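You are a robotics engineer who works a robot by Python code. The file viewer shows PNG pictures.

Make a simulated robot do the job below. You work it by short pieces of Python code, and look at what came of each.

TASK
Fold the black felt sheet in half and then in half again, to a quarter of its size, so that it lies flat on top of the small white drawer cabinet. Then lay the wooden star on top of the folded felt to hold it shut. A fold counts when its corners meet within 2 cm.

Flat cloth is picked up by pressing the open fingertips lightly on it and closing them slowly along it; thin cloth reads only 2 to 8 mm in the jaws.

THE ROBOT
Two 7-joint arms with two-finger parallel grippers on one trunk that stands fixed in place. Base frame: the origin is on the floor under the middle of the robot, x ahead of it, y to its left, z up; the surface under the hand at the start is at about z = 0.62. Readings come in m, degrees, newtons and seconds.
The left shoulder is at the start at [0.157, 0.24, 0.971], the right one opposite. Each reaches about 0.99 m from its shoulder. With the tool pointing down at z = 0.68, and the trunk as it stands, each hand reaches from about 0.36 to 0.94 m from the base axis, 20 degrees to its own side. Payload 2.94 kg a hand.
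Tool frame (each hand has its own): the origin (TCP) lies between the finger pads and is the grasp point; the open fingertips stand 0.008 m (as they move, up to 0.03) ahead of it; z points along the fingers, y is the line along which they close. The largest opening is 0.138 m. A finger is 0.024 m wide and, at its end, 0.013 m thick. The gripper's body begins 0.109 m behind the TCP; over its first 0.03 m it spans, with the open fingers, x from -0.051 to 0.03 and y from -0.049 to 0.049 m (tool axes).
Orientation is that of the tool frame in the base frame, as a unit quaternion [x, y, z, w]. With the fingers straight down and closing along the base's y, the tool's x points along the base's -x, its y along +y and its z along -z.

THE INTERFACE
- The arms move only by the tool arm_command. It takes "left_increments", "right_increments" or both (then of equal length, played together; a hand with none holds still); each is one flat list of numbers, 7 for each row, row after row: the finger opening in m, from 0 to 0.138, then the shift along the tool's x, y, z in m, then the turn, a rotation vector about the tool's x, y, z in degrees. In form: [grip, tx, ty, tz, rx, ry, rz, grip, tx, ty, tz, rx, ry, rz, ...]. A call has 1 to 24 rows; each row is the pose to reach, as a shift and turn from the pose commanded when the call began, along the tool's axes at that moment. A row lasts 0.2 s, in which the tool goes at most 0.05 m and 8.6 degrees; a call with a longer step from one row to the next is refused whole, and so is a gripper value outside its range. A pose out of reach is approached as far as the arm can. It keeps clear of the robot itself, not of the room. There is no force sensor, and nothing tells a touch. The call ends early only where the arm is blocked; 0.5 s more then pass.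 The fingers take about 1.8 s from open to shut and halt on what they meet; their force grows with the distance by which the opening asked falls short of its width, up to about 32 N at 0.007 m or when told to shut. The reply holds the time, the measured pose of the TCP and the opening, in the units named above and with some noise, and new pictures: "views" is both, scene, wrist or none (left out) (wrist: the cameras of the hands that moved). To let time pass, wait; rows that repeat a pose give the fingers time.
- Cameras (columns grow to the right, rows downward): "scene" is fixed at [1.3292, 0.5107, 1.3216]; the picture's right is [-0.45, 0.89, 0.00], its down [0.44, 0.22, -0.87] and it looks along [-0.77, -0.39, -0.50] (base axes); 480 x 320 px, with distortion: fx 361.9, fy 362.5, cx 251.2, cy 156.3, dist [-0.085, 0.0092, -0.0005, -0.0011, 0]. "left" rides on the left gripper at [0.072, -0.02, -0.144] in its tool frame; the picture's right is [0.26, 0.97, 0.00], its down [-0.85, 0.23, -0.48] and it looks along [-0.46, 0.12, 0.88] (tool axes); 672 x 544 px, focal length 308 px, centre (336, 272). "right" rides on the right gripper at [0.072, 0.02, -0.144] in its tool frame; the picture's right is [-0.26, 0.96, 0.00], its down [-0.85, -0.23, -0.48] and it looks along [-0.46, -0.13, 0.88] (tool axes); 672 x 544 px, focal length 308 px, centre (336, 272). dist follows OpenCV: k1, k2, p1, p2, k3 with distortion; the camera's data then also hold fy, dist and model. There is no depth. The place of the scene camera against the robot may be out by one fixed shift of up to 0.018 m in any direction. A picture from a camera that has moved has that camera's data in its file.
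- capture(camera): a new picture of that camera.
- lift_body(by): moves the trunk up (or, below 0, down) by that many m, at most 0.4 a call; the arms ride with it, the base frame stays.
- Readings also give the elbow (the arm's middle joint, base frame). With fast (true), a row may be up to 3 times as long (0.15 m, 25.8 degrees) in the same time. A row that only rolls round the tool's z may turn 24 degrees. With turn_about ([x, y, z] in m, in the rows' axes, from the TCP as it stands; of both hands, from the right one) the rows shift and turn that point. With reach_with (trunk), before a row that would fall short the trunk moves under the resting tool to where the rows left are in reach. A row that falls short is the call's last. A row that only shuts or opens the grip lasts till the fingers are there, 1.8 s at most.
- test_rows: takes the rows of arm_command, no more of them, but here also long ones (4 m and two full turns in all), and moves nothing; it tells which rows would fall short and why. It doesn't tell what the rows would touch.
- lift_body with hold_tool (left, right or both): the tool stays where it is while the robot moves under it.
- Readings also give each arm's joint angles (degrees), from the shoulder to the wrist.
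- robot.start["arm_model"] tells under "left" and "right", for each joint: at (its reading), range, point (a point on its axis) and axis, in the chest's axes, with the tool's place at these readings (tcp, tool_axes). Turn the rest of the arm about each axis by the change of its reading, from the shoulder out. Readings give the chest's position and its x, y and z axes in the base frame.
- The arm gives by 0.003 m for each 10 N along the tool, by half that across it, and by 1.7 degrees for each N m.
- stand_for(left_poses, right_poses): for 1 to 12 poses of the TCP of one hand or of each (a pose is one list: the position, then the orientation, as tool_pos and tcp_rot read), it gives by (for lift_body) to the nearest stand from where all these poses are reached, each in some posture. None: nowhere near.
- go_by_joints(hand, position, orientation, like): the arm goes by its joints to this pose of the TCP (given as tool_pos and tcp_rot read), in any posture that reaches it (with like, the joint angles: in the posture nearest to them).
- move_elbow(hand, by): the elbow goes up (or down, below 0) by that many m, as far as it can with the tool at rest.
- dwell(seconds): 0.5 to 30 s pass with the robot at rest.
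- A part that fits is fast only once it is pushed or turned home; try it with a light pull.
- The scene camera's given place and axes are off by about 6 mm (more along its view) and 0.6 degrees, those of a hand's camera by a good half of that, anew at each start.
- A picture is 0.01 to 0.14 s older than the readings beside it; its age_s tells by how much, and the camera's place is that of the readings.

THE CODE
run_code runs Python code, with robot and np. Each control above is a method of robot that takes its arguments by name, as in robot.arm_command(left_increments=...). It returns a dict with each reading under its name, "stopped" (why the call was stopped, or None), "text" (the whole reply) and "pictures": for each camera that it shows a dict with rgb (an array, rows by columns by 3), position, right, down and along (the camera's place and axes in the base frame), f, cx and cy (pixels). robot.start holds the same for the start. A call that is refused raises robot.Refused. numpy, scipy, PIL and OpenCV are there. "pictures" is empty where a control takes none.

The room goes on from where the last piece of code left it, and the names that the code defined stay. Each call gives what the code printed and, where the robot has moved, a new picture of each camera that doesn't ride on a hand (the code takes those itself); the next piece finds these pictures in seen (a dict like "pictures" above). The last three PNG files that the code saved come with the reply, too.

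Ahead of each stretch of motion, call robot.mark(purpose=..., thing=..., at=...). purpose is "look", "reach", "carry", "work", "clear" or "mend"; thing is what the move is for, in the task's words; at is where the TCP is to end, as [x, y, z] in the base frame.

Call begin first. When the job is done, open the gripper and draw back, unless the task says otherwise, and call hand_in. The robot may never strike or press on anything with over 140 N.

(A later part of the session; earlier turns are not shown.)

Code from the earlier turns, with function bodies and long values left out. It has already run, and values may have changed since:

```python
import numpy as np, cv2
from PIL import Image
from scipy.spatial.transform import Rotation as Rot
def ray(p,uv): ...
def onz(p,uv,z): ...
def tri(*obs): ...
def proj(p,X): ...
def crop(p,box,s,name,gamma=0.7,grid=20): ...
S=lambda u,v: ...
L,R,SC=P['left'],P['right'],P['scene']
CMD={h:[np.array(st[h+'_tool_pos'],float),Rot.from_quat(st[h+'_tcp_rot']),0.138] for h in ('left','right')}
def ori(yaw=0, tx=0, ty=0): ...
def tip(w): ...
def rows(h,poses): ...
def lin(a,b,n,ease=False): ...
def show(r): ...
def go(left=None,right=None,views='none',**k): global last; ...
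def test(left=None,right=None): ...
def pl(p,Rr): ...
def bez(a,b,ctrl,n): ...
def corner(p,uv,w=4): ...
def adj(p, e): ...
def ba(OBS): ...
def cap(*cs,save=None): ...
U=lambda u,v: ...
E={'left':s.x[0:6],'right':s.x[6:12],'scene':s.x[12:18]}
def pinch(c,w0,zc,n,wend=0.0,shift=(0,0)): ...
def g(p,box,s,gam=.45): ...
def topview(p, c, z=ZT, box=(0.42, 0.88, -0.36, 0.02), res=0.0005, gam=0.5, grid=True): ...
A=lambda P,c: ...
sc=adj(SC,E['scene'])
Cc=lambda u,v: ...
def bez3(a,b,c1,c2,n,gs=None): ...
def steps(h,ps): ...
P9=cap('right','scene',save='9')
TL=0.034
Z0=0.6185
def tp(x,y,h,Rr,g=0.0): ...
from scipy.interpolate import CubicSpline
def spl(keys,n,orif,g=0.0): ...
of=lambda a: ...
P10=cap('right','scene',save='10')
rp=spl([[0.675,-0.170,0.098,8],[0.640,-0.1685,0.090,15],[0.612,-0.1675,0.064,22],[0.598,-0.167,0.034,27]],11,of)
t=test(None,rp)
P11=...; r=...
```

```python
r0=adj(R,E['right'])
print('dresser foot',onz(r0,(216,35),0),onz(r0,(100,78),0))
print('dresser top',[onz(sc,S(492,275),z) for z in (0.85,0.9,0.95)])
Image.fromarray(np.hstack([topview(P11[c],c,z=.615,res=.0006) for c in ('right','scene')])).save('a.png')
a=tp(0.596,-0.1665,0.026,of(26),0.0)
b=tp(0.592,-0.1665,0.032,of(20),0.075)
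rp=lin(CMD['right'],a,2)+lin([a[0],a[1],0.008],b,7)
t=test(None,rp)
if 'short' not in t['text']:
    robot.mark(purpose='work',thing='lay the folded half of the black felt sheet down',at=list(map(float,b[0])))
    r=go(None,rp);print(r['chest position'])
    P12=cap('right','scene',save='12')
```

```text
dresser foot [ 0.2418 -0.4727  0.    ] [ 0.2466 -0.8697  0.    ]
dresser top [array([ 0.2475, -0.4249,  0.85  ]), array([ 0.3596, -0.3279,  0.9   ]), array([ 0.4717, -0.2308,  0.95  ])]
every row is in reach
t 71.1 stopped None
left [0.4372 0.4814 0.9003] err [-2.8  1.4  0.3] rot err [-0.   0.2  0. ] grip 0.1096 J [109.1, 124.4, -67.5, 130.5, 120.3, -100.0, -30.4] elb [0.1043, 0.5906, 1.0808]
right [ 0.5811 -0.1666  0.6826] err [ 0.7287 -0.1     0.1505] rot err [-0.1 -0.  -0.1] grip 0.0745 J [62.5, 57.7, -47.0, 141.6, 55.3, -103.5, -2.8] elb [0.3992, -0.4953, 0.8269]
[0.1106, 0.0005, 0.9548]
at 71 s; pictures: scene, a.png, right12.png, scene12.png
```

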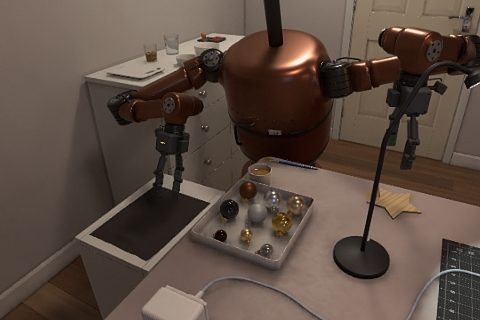

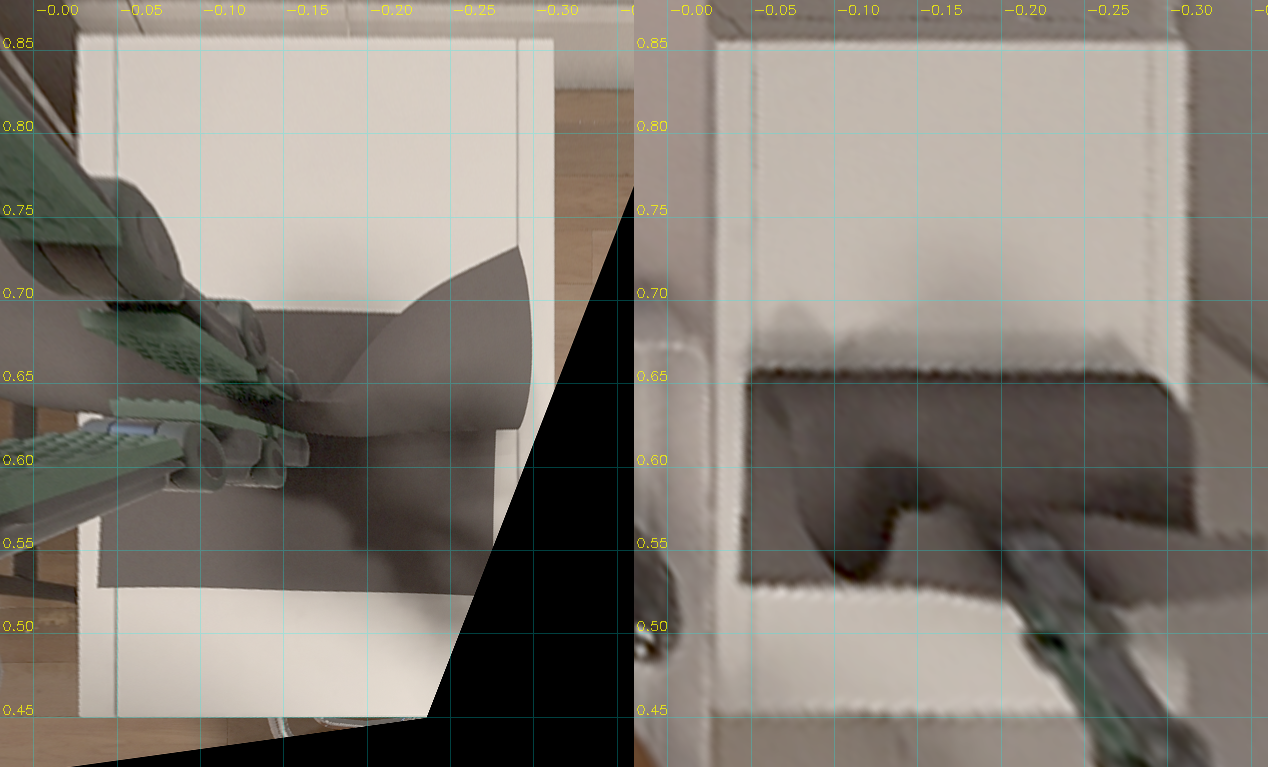

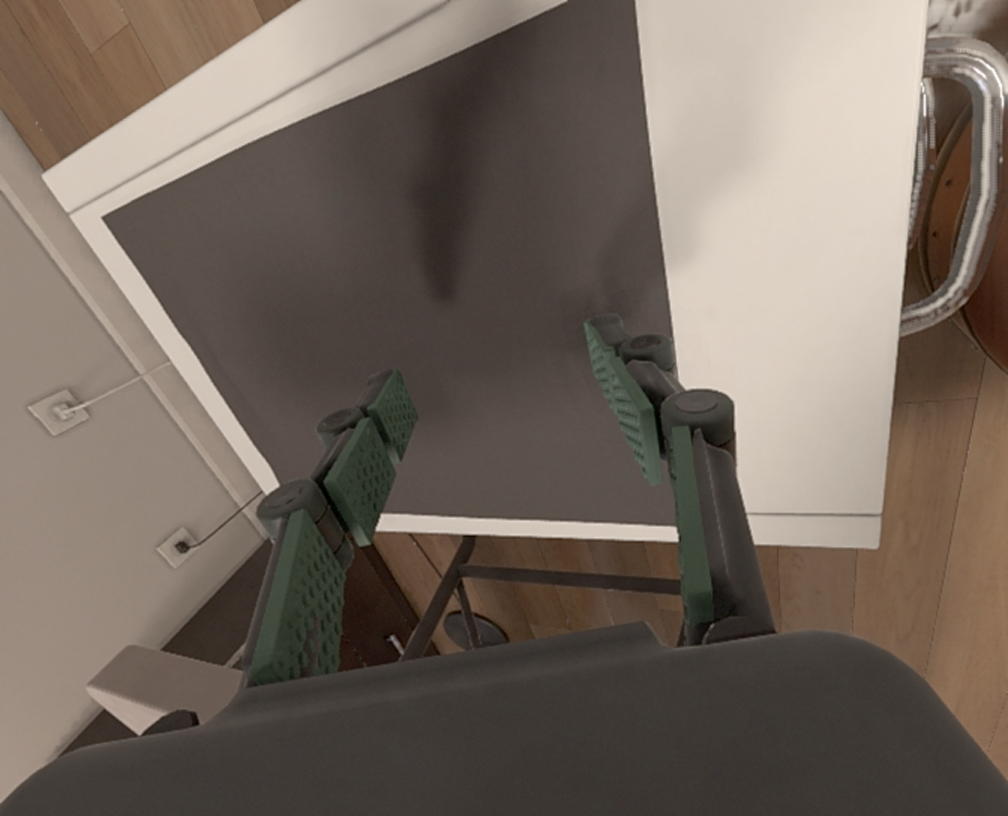

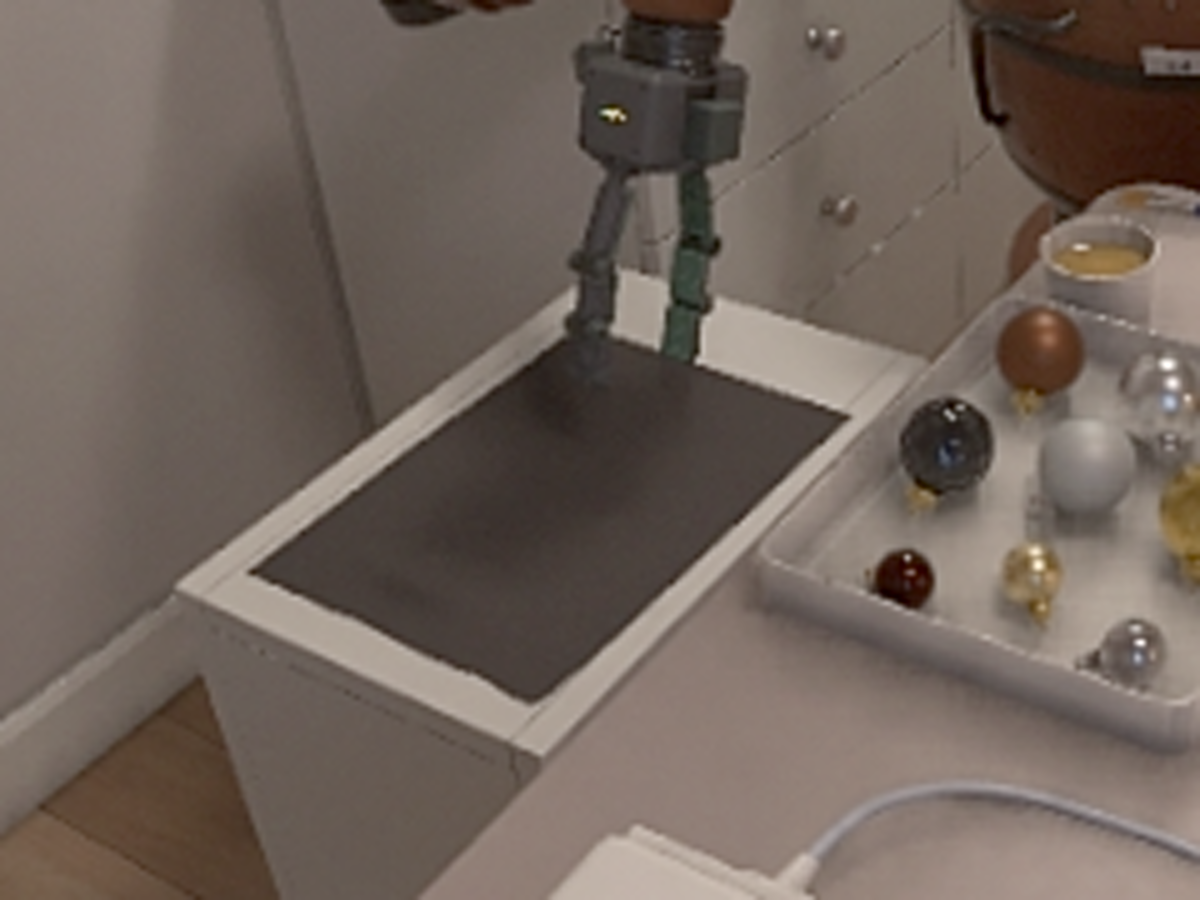

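```python
crop(P10['scene'],(120,180,220,240),12,'a.png',gamma=.4,grid=5)
crop(P11['scene'],(120,170,220,235),12,'b.png',gamma=.4,grid=5)
Image.fromarray(np.hstack([topview(P12[c],c,z=.615,res=.0006) for c in ('right','scene')])).save('c.png')
def ony(p,uv,y):
    o,d=ray(p,uv); return o+d*(y-o[1])/d[1]
C5=lambda u,v:(40+(u+.5)/5-.5,120+(v+.5)/5-.5)
print(np.array([ony(sc,C5(*uv),-0.046) for uv in [(850,415),(760,495),(735,513),(712,500),(705,460),(690,420),(660,405),(620,412),(573,445)]]))
import os,sys;print(os.cpu_count(),sys.version)
```

```text
[[ 0.5276 -0.046   0.6128]
 [ 0.6303 -0.046   0.6201]
 [ 0.656  -0.046   0.6249]
 [ 0.6754 -0.046   0.6491]
 [ 0.677  -0.046   0.68  ]
 [ 0.6855 -0.046   0.7144]
 [ 0.7084 -0.046   0.7399]
 [ 0.7401 -0.046   0.7562]
 [ 0.7779 -0.046   0.7601]]
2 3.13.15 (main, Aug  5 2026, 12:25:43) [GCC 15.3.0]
at 71 s; pictures: a.png, b.png, c.png
```

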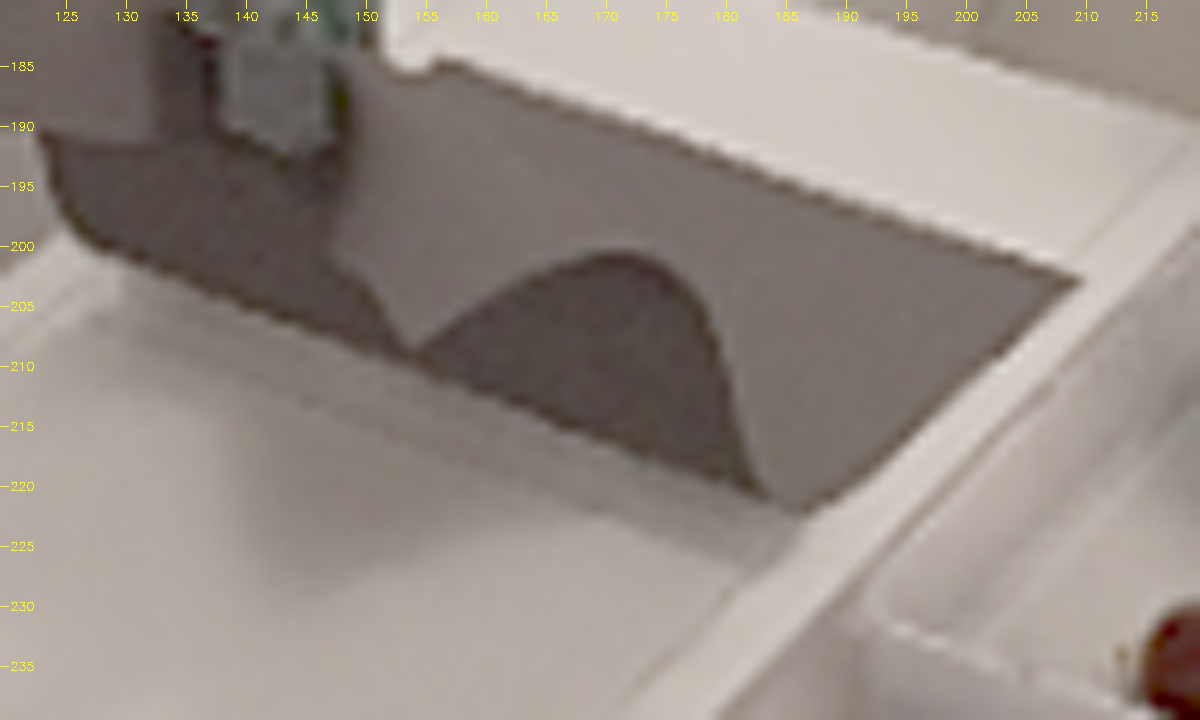

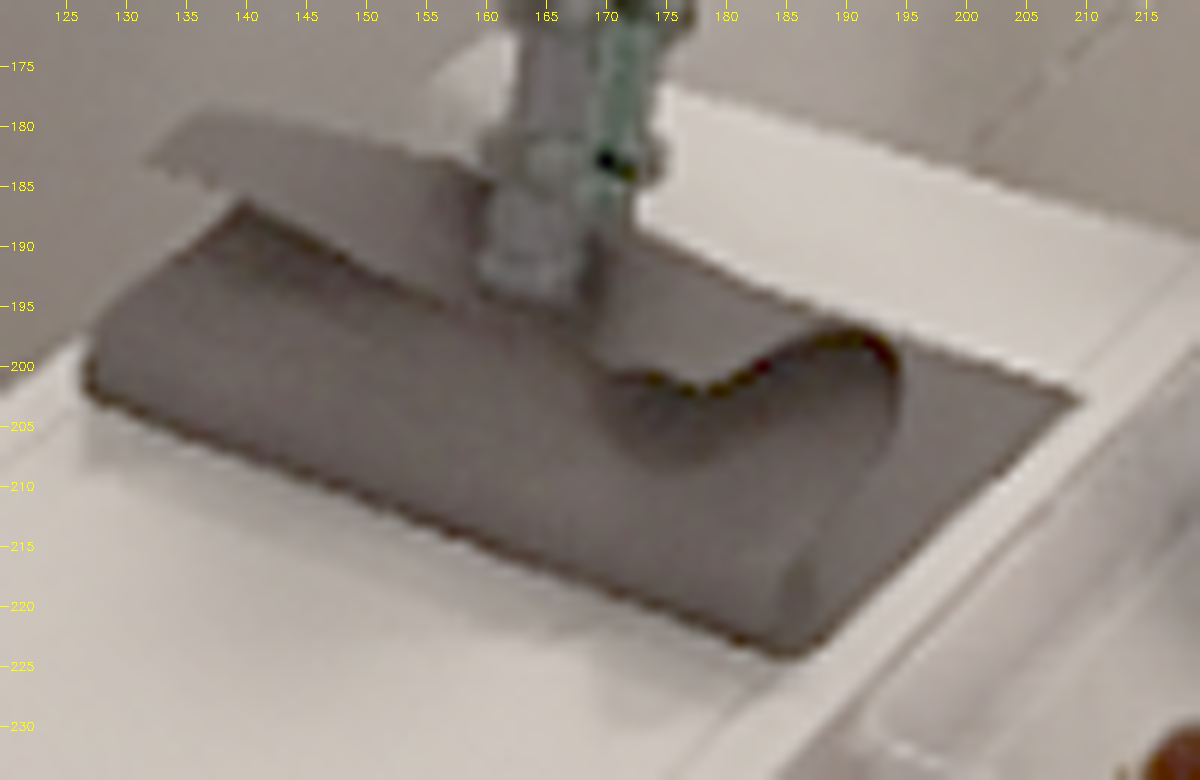

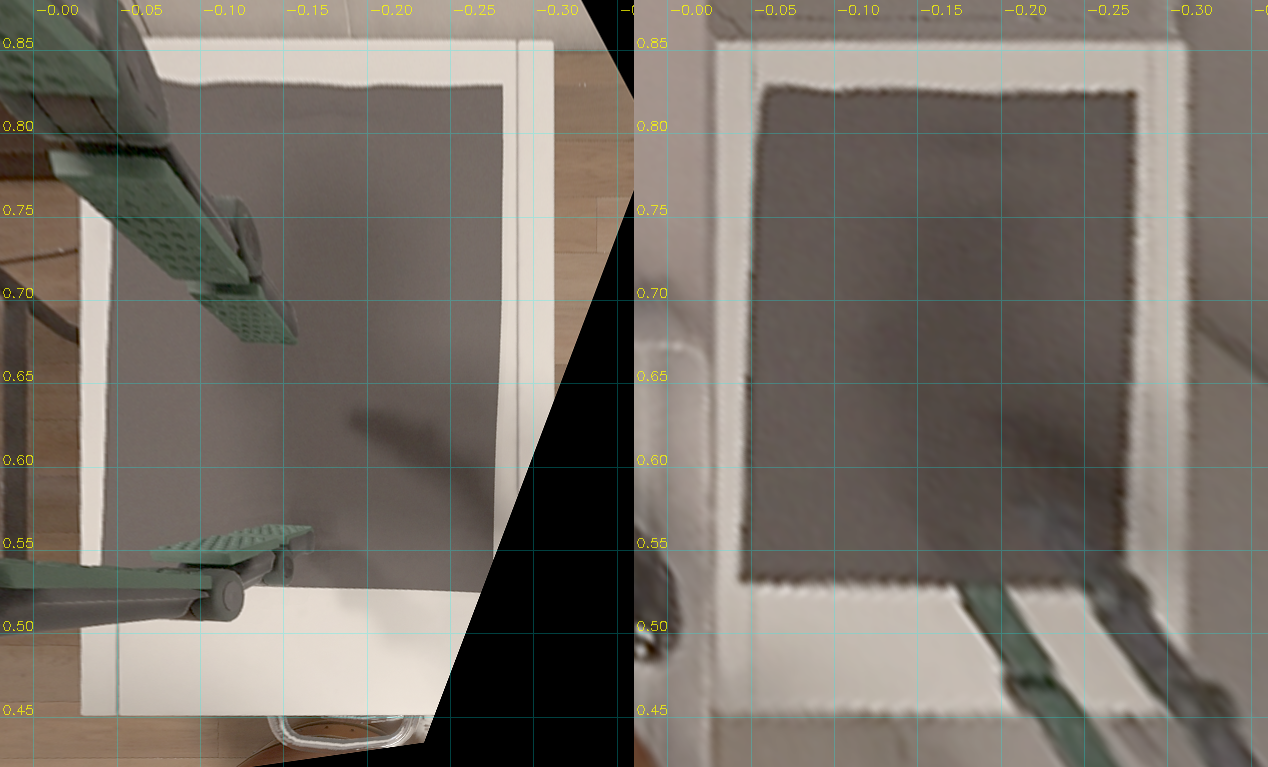

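```python
from scipy.optimize import minimize
def shape(l,Ls,tipxy,ang,th0):
    N=len(th0);h=Ls/N
    def xy(th): return np.r_[0,np.cumsum(h*np.cos(th))],np.r_[0,np.cumsum(h*np.sin(th))]
    def f(th):
        x,z=xy(th);k=np.diff(np.r_[th,ang]) if ang is not None else np.diff(th)
        return (0.5*l**3*np.sum(k*k)/h+h*np.sum(z))/1e-3
    cons=[{'type':'ineq','fun':lambda th:xy(th)[1][1:]*100}]
    if tipxy is not None: cons.append({'type':'eq','fun':lambda th:(np.array([a[-1] for a in xy(th)])-tipxy)*100})
    s=minimize(f,th0,constraints=cons,method='SLSQP',options=dict(maxiter=500,ftol=1e-10))
    return xy(s.x),s.x
N=45;sn=(np.arange(N)+.5)/N*0.225
for l in (0.015,0.02,0.025,0.03,0.04,0.06):
    (x,z),th=shape(l,0.225,np.array([0.672-0.525,0.098]),np.radians(98),np.clip((sn-0.1)/0.06,0,1)*1.6)
    print(l,'z at x=.63,.656',np.interp([.63-.525,.656-.525],x[:32],z[:32]).round(4),'x at z=.034,.065',(np.interp([.034,.065],z,x)+.525).round(4), 'liftoff',round(.525+x[np.argmax(z>5e-4)],3))
    (x,z),th=shape(l,0.225,np.array([0.594-0.525,0.032]),np.radians(135),np.clip((sn-0.12)/0.06,0,1)*3.1)
    print('     loop xmax',round(x.max()+.525,4),'z at x=.65,.63,.61 (top)',np.interp([.65-.525,.63-.525,.61-.525],x[np.argmax(x):][::-1],z[np.argmax(x):][::-1]).round(4))
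s11=P11['scene']
C12=lambda u,v:(120+(u+.5)/12-.5,170+(v+.5)/12-.5)
print(np.array([ony(sc,C12(*uv),-0.046) for uv in [(1083,401),(860,615),(790,657),(775,620),(800,565),(840,510),(885,460),(900,400),(880,345)]]))
print(np.array([ony(sc,C12(*uv),-0.280) for uv in [(95,395),(85,350),(110,305),(180,250),(243,203)]]))
```

```text
0.015 z at x=.63,.656 [-0.      0.0095] x at z=.034,.065 [0.6662 0.6703] liftoff 0.645
     loop xmax 0.658 z at x=.65,.63,.61 (top) [0.0126 0.0022 0.0034]
0.02 z at x=.63,.656 [0.   0.01] x at z=.034,.065 [0.6677 0.6715] liftoff 0.64
     loop xmax 0.6644 z at x=.65,.63,.61 (top) [0.0198 0.0168 0.0198]
0.025 z at x=.63,.656 [0.0002 0.0107] x at z=.034,.065 [0.6688 0.6727] liftoff 0.635
     loop xmax 0.6643 z at x=.65,.63,.61 (top) [0.0248 0.0234 0.0239]
0.03 z at x=.63,.656 [0.0004 0.0113] x at z=.034,.065 [0.6697 0.6737] liftoff 0.635
     loop xmax 0.6637 z at x=.65,.63,.61 (top) [0.0279 0.0269 0.0256]
0.04 z at x=.63,.656 [0.0009 0.0121] x at z=.034,.065 [0.6707 0.6749] liftoff 0.63
     loop xmax 0.6628 z at x=.65,.63,.61 (top) [0.031  0.0302 0.0271]
0.06 z at x=.63,.656 [0.0016 0.013 ] x at z=.034,.065 [0.6714 0.676 ] liftoff 0.625
     loop xmax 0.6622 z at x=.65,.63,.61 (top) [0.0331 0.0323 0.0279]
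[[ 0.5267 -0.046   0.6107]
 [ 0.6334 -0.046   0.6138]
 [ 0.6628 -0.046   0.6219]
 [ 0.6668 -0.046   0.6367]
 [ 0.6547 -0.046   0.6454]
 [ 0.6367 -0.046   0.6501]
 [ 0.6165 -0.046   0.652 ]
 [ 0.6078 -0.046   0.6652]
 [ 0.6137 -0.046   0.6862]]
[[ 0.6605 -0.28    0.6226]
 [ 0.6606 -0.28    0.6378]
 [ 0.649  -0.28    0.6454]
 [ 0.621  -0.28    0.6463]
 [ 0.5951 -0.28    0.6463]]
at 71 s; pictures: none, as the robot has not moved
```

```python
robot.mark(purpose='mend',thing='black felt sheet: new grip on its centre line',at=[0.675,-0.162,0.6465])
rp=bez(CMD['right'],[[0.675,-0.162,0.662],ori(88.8),.064],[0.665,-0.163,0.71],9)
t=test(None,rp)
r=go(None,rp);print(r['chest position'])
P13=cap('right','scene')
Image.fromarray(np.hstack([topview(P13[c],c,z=.615,res=.0005) for c in ('right',)])).save('a.png')
crop(P13['right'],(0,0,672,544),2,'b.png',grid=40)
```

```text
every row is in reach
t 74.1 stopped None
left [0.4373 0.4815 0.9002] err [-2.7  1.5  0.2] rot err [-0.   0.2  0. ] grip 0.1096 J [109.2, 124.4, -67.5, 130.5, 120.4, -100.0, -30.4] elb [0.1043, 0.5906, 1.0808]
right [ 0.6759 -0.1608  0.6623] err [0.9 1.2 0.3] rot err [-0.2  0.1 -0.1] grip 0.0644 J [78.1, 52.4, -53.3, 108.3, 78.4, -99.0, -20.1] elb [0.4591, -0.4441, 0.8718]
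[0.1108, 0.0007, 0.9547]
at 74 s; pictures: scene, a.png, b.png
```

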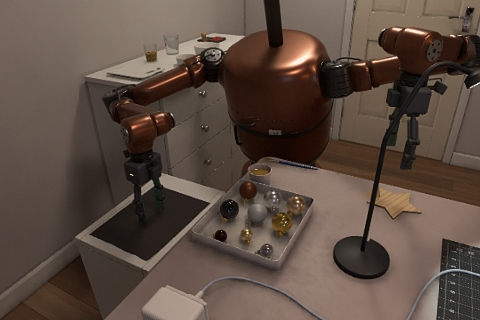

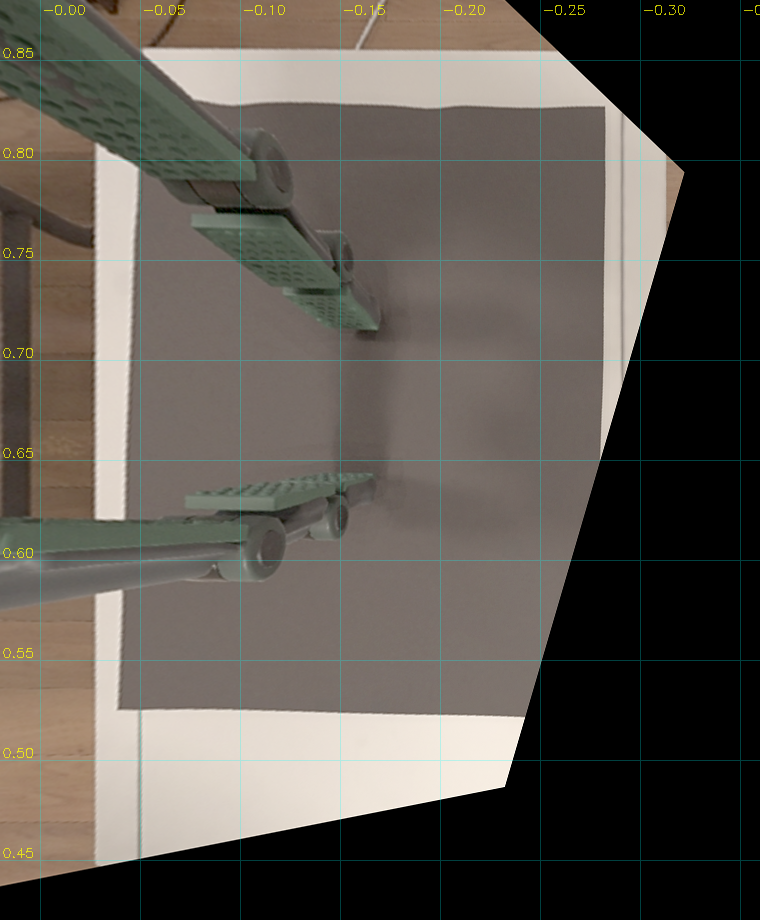

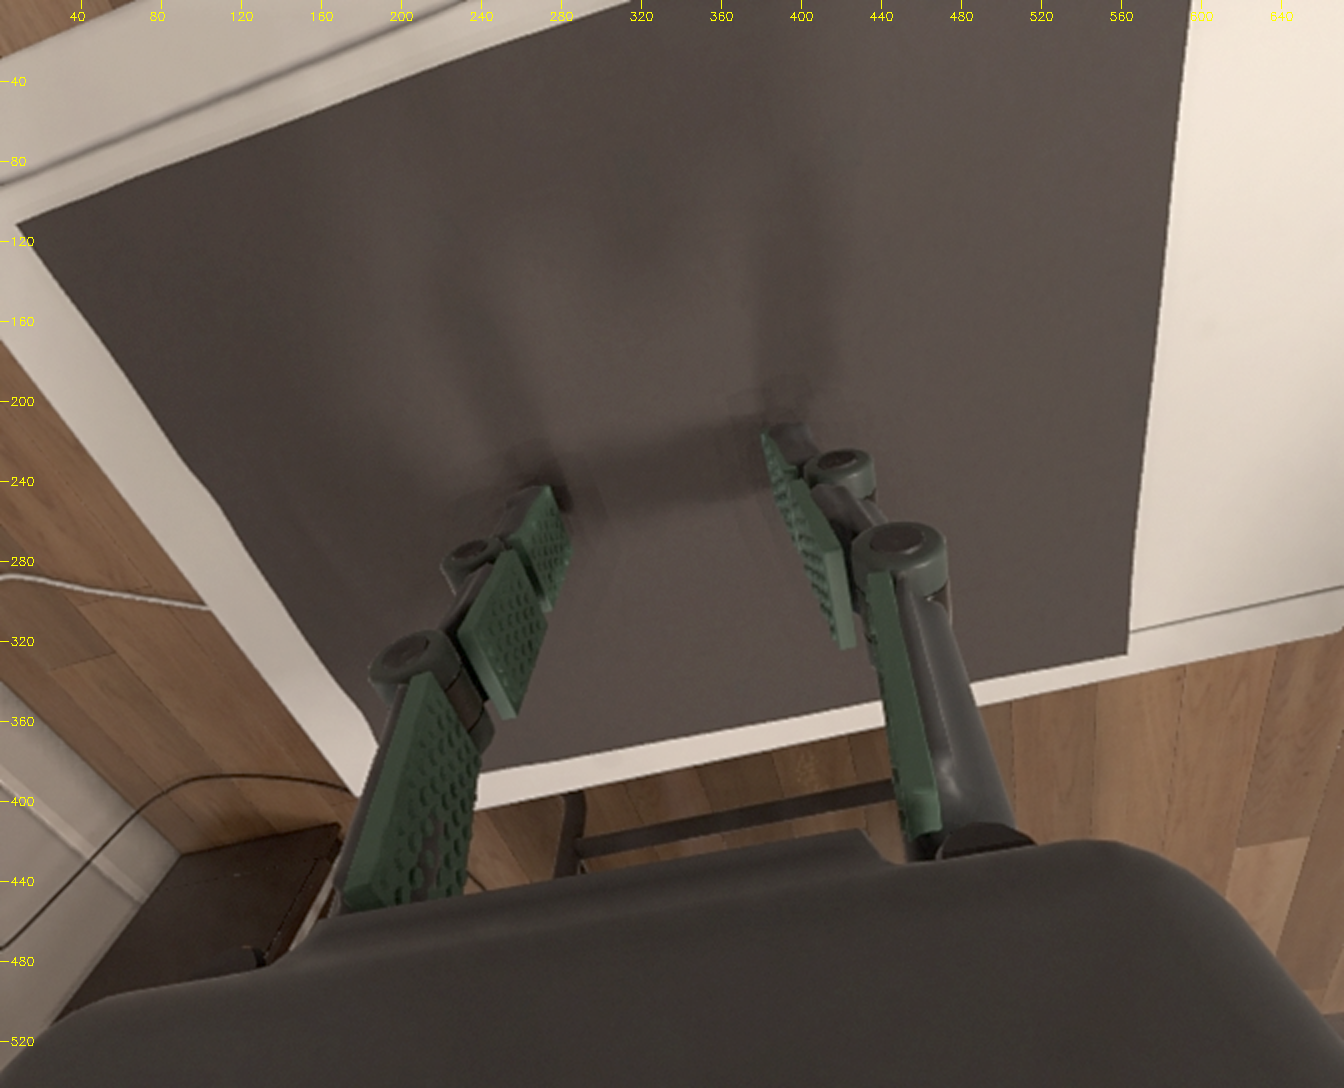

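```python
robot.mark(purpose='work',thing='pinch the centre line of the black felt sheet',at=[0.673,-0.163,0.650])
b=[np.array([0.673,-0.163,0.6465]),ori(88.9),.064]
rp=lin(CMD['right'],b,5,True)+[b]
rp+=[[np.array([0.673,-0.163,z]),b[1],w] for z,w in [(0.647,.057),(0.6476,.049),(0.6482,.041),(0.6487,.033),(0.6491,.025),(0.6495,.017),(0.650,.009),(0.6505,0.0)]]
r=go(None,rp);print(r['chest position'])
P14=cap('right','scene',save='14')
Image.fromarray(np.hstack([topview(P14[c],c,z=.615,res=.0006) for c in ('right','scene')])).save('a.png')
```

```text
t 88.8 stopped None
left [0.4372 0.4815 0.9003] err [-2.8  1.5  0.3] rot err [-0.   0.2  0. ] grip 0.1096 J [109.1, 124.4, -67.5, 130.5, 120.4, -100.0, -30.4] elb [0.1043, 0.5906, 1.0808]
right [ 0.6727 -0.1628  0.6526] err [-0.3  0.2  2.1] rot err [-0.1 -0.1 -0.2] grip 0.0039 J [77.0, 52.5, -53.7, 108.6, 77.4, -98.1, -20.3] elb [0.4569, -0.4496, 0.8702]
[0.1106, 0.0007, 0.9548]
at 90 s; pictures: scene, right14.png, scene14.png, a.png
```

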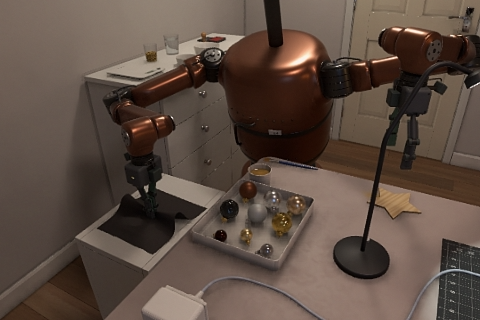

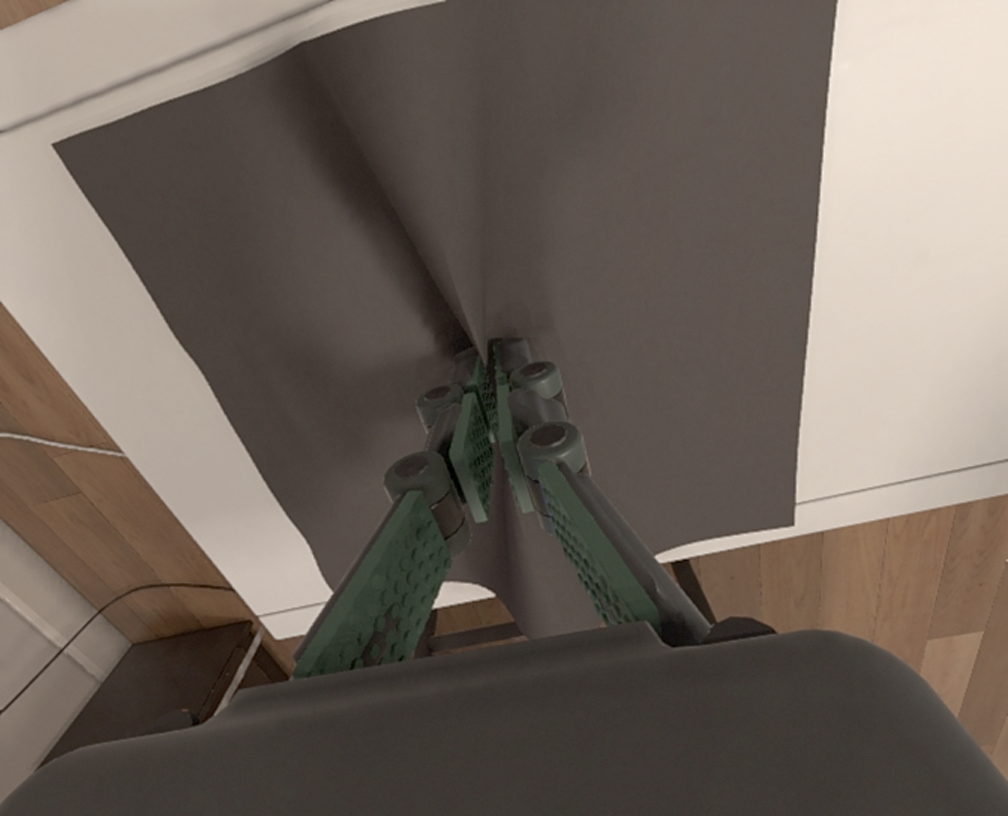

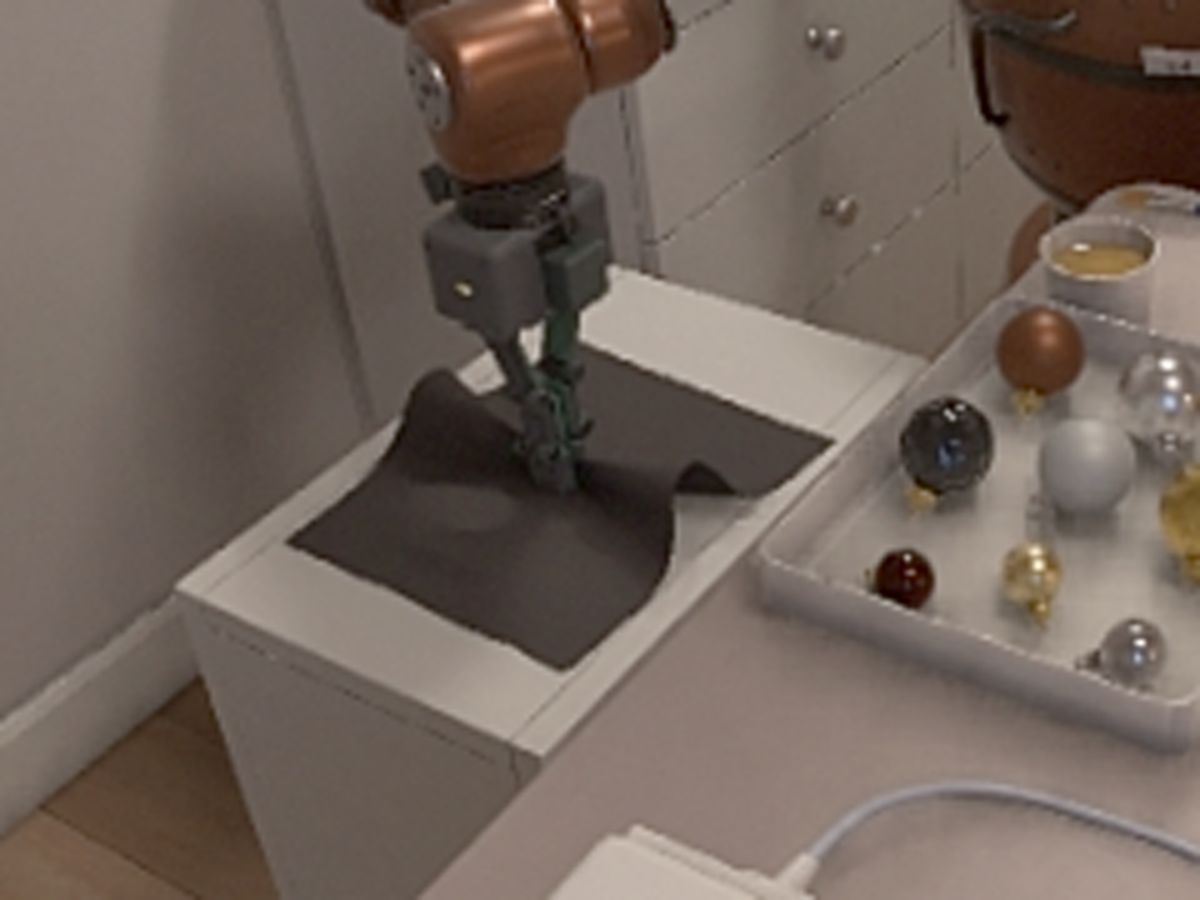

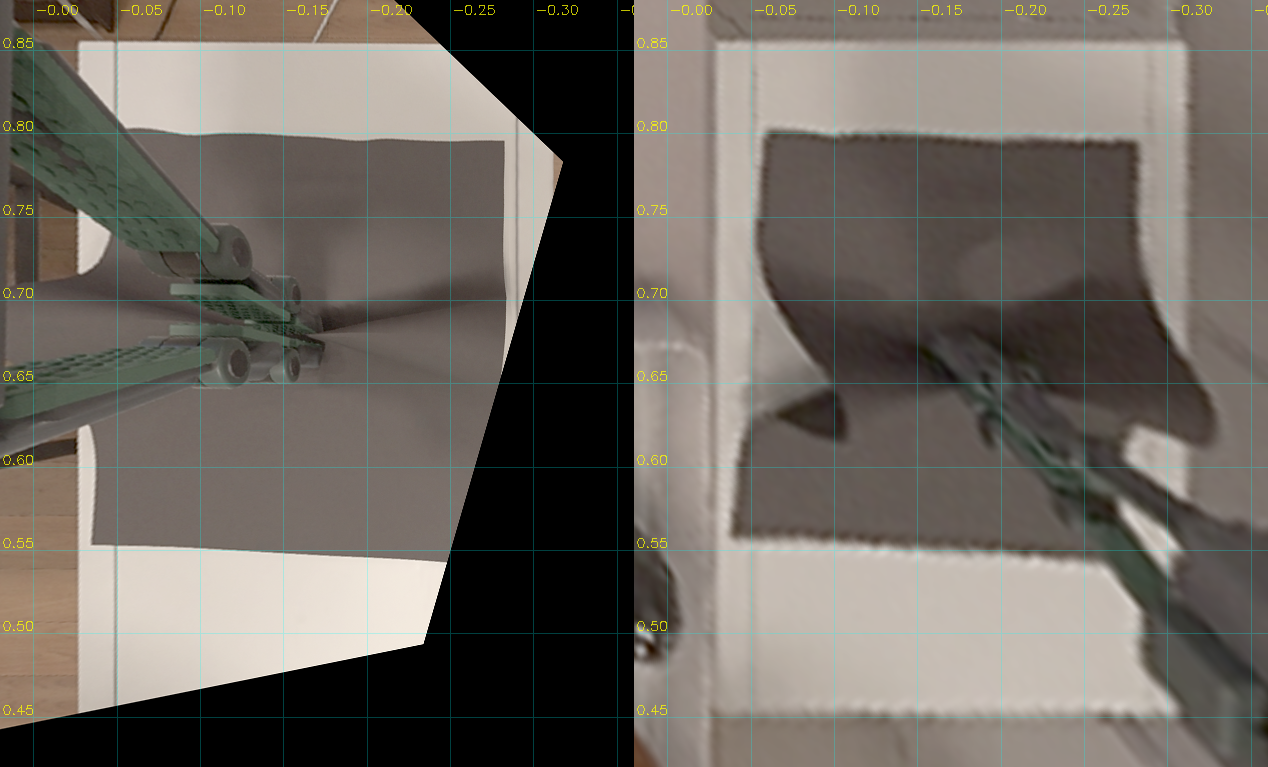

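```python
for tl in (50,65,75):
    test(None,[tp(0.64,-0.15,0.15,ori(88.9)),tp(0.60,-0.12,0.15,ori(30,tx=15)),tp(0.595,-0.14,0.13,ori(0,tx=40)),tp(0.595,-0.225,0.03,ori(0,tx=tl)),tp(0.595,-0.29,0.05,ori(0,tx=tl))])
rp=bez(CMD['right'],tp(0.645,-0.155,0.155,ori(88.9)),[0.673,-0.163,0.76],12)
robot.mark(purpose='work',thing='fold the black felt sheet in half: lift it by its centre line',at=list(map(float,rp[-1][0])))
r=go(None,rp);print(r['chest position'])
P15=cap('right','scene',save='15')
```

```text
every row is in reach
every row is in reach
every row is in reach
t 95.1 stopped stopped in row 8 (right hand): the arm was blocked; the commanded pose is now the measured one
left [0.4371 0.4815 0.9003] err [-2.9  1.5  0.3] rot err [-0.   0.2  0. ] grip 0.1096 J [109.2, 124.4, -67.4, 130.5, 120.4, -100.1, -30.4] elb [0.1043, 0.5906, 1.0808]
right [ 0.6677 -0.1611  0.7385] err [ 22.7  -6.1 -69. ] rot err [-0.2 -0.3 -0. ] grip 0.0001 J [87.4, 57.2, -54.7, 111.1, 88.4, -100.4, -17.1] elb [0.4652, -0.4506, 0.9328]
clock: 95.1
left_tool_pos: [0.4371, 0.4815, 0.9003]
left_tcp_rot: [0.537, 0.843, -0.001, -0.001]
left_grip_width: 0.1096
left_joint angles: [109.2, 124.4, -67.4, 130.5, 120.4, -100.1, -30.4]
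left_elbow: [0.1043, 0.5906, 1.0808]
right_tool_pos: [0.6677, -0.1611, 0.7385]
right_tcp_rot: [-0.7, 0.714, -0.003, 0.001]
right_grip_width: 0.0001
right_joint angles: [87.4, 57.2, -54.7, 111.1, 88.4, -100.4, -17.1]
right_elbow: [0.4652, -0.4506, 0.9328]
right joints allow a turn about the tool's z of: [190.0, -150.0]
trunk travel left (down, up): [-0.124, 0.61]
chest position: [0.11, 0.0014, 0.9541]
chest axes: [[0.9522, -0.0001, -0.3054], [0.0, 1.0, -0.0003], [0.3054, 0.0003, 0.9522]]
stopped in row 8 (right hand): the arm was blocked; the commanded pose is now the measured one
[0.11, 0.0014, 0.9541]
at 96 s; pictures: scene, right15.png, scene15.png
```

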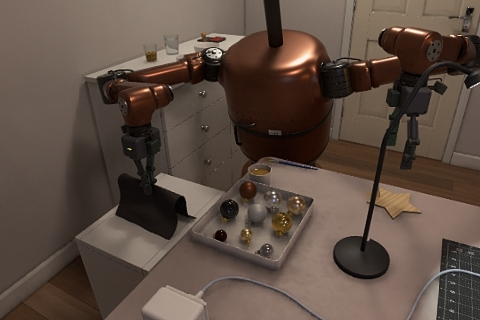

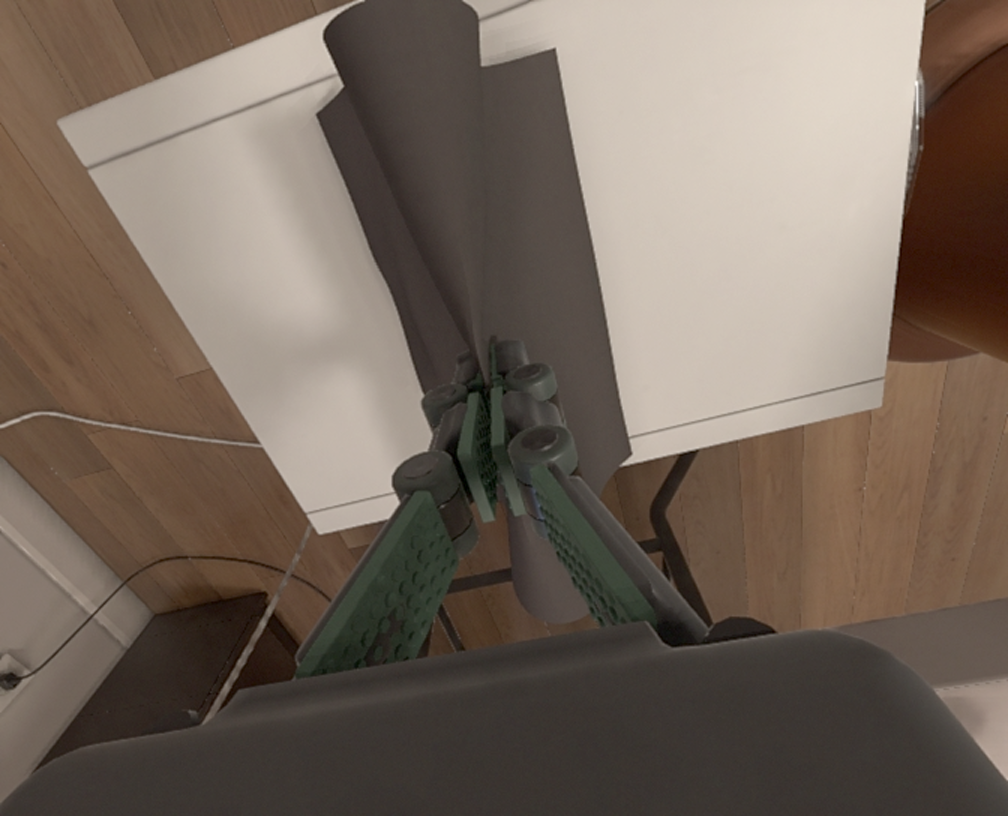

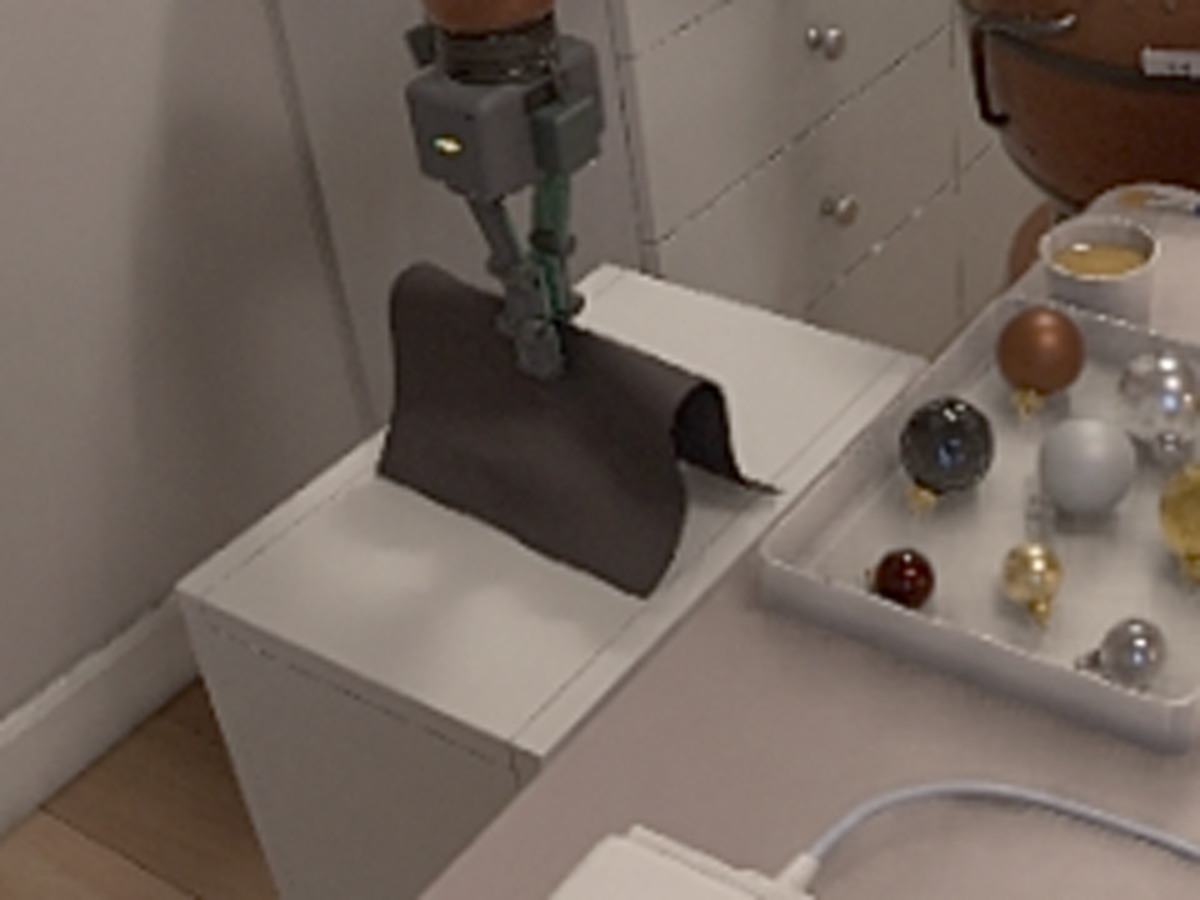

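```python
def sync(h,r):
    CMD[h]=[np.array(r[h+'_tool_pos'],float),Rot.from_quat(r[h+'_tcp_rot']),CMD[h][2]]
sync('right',last)
crop(P15['right'],(250,160,420,380),5,'a.png',gamma=.45)
Image.fromarray(cv2.resize((255*(P15['scene']['rgb']/255.)**.6).astype(np.uint8),None,fx=3,fy=3,interpolation=cv2.INTER_CUBIC)).save('b.png')
Image.fromarray(np.hstack([topview(P15[c],c,z=.615,res=.0006) for c in ('right','scene')])).save('c.png')
```

```text
at 96 s; pictures: a.png, b.png, c.png
```

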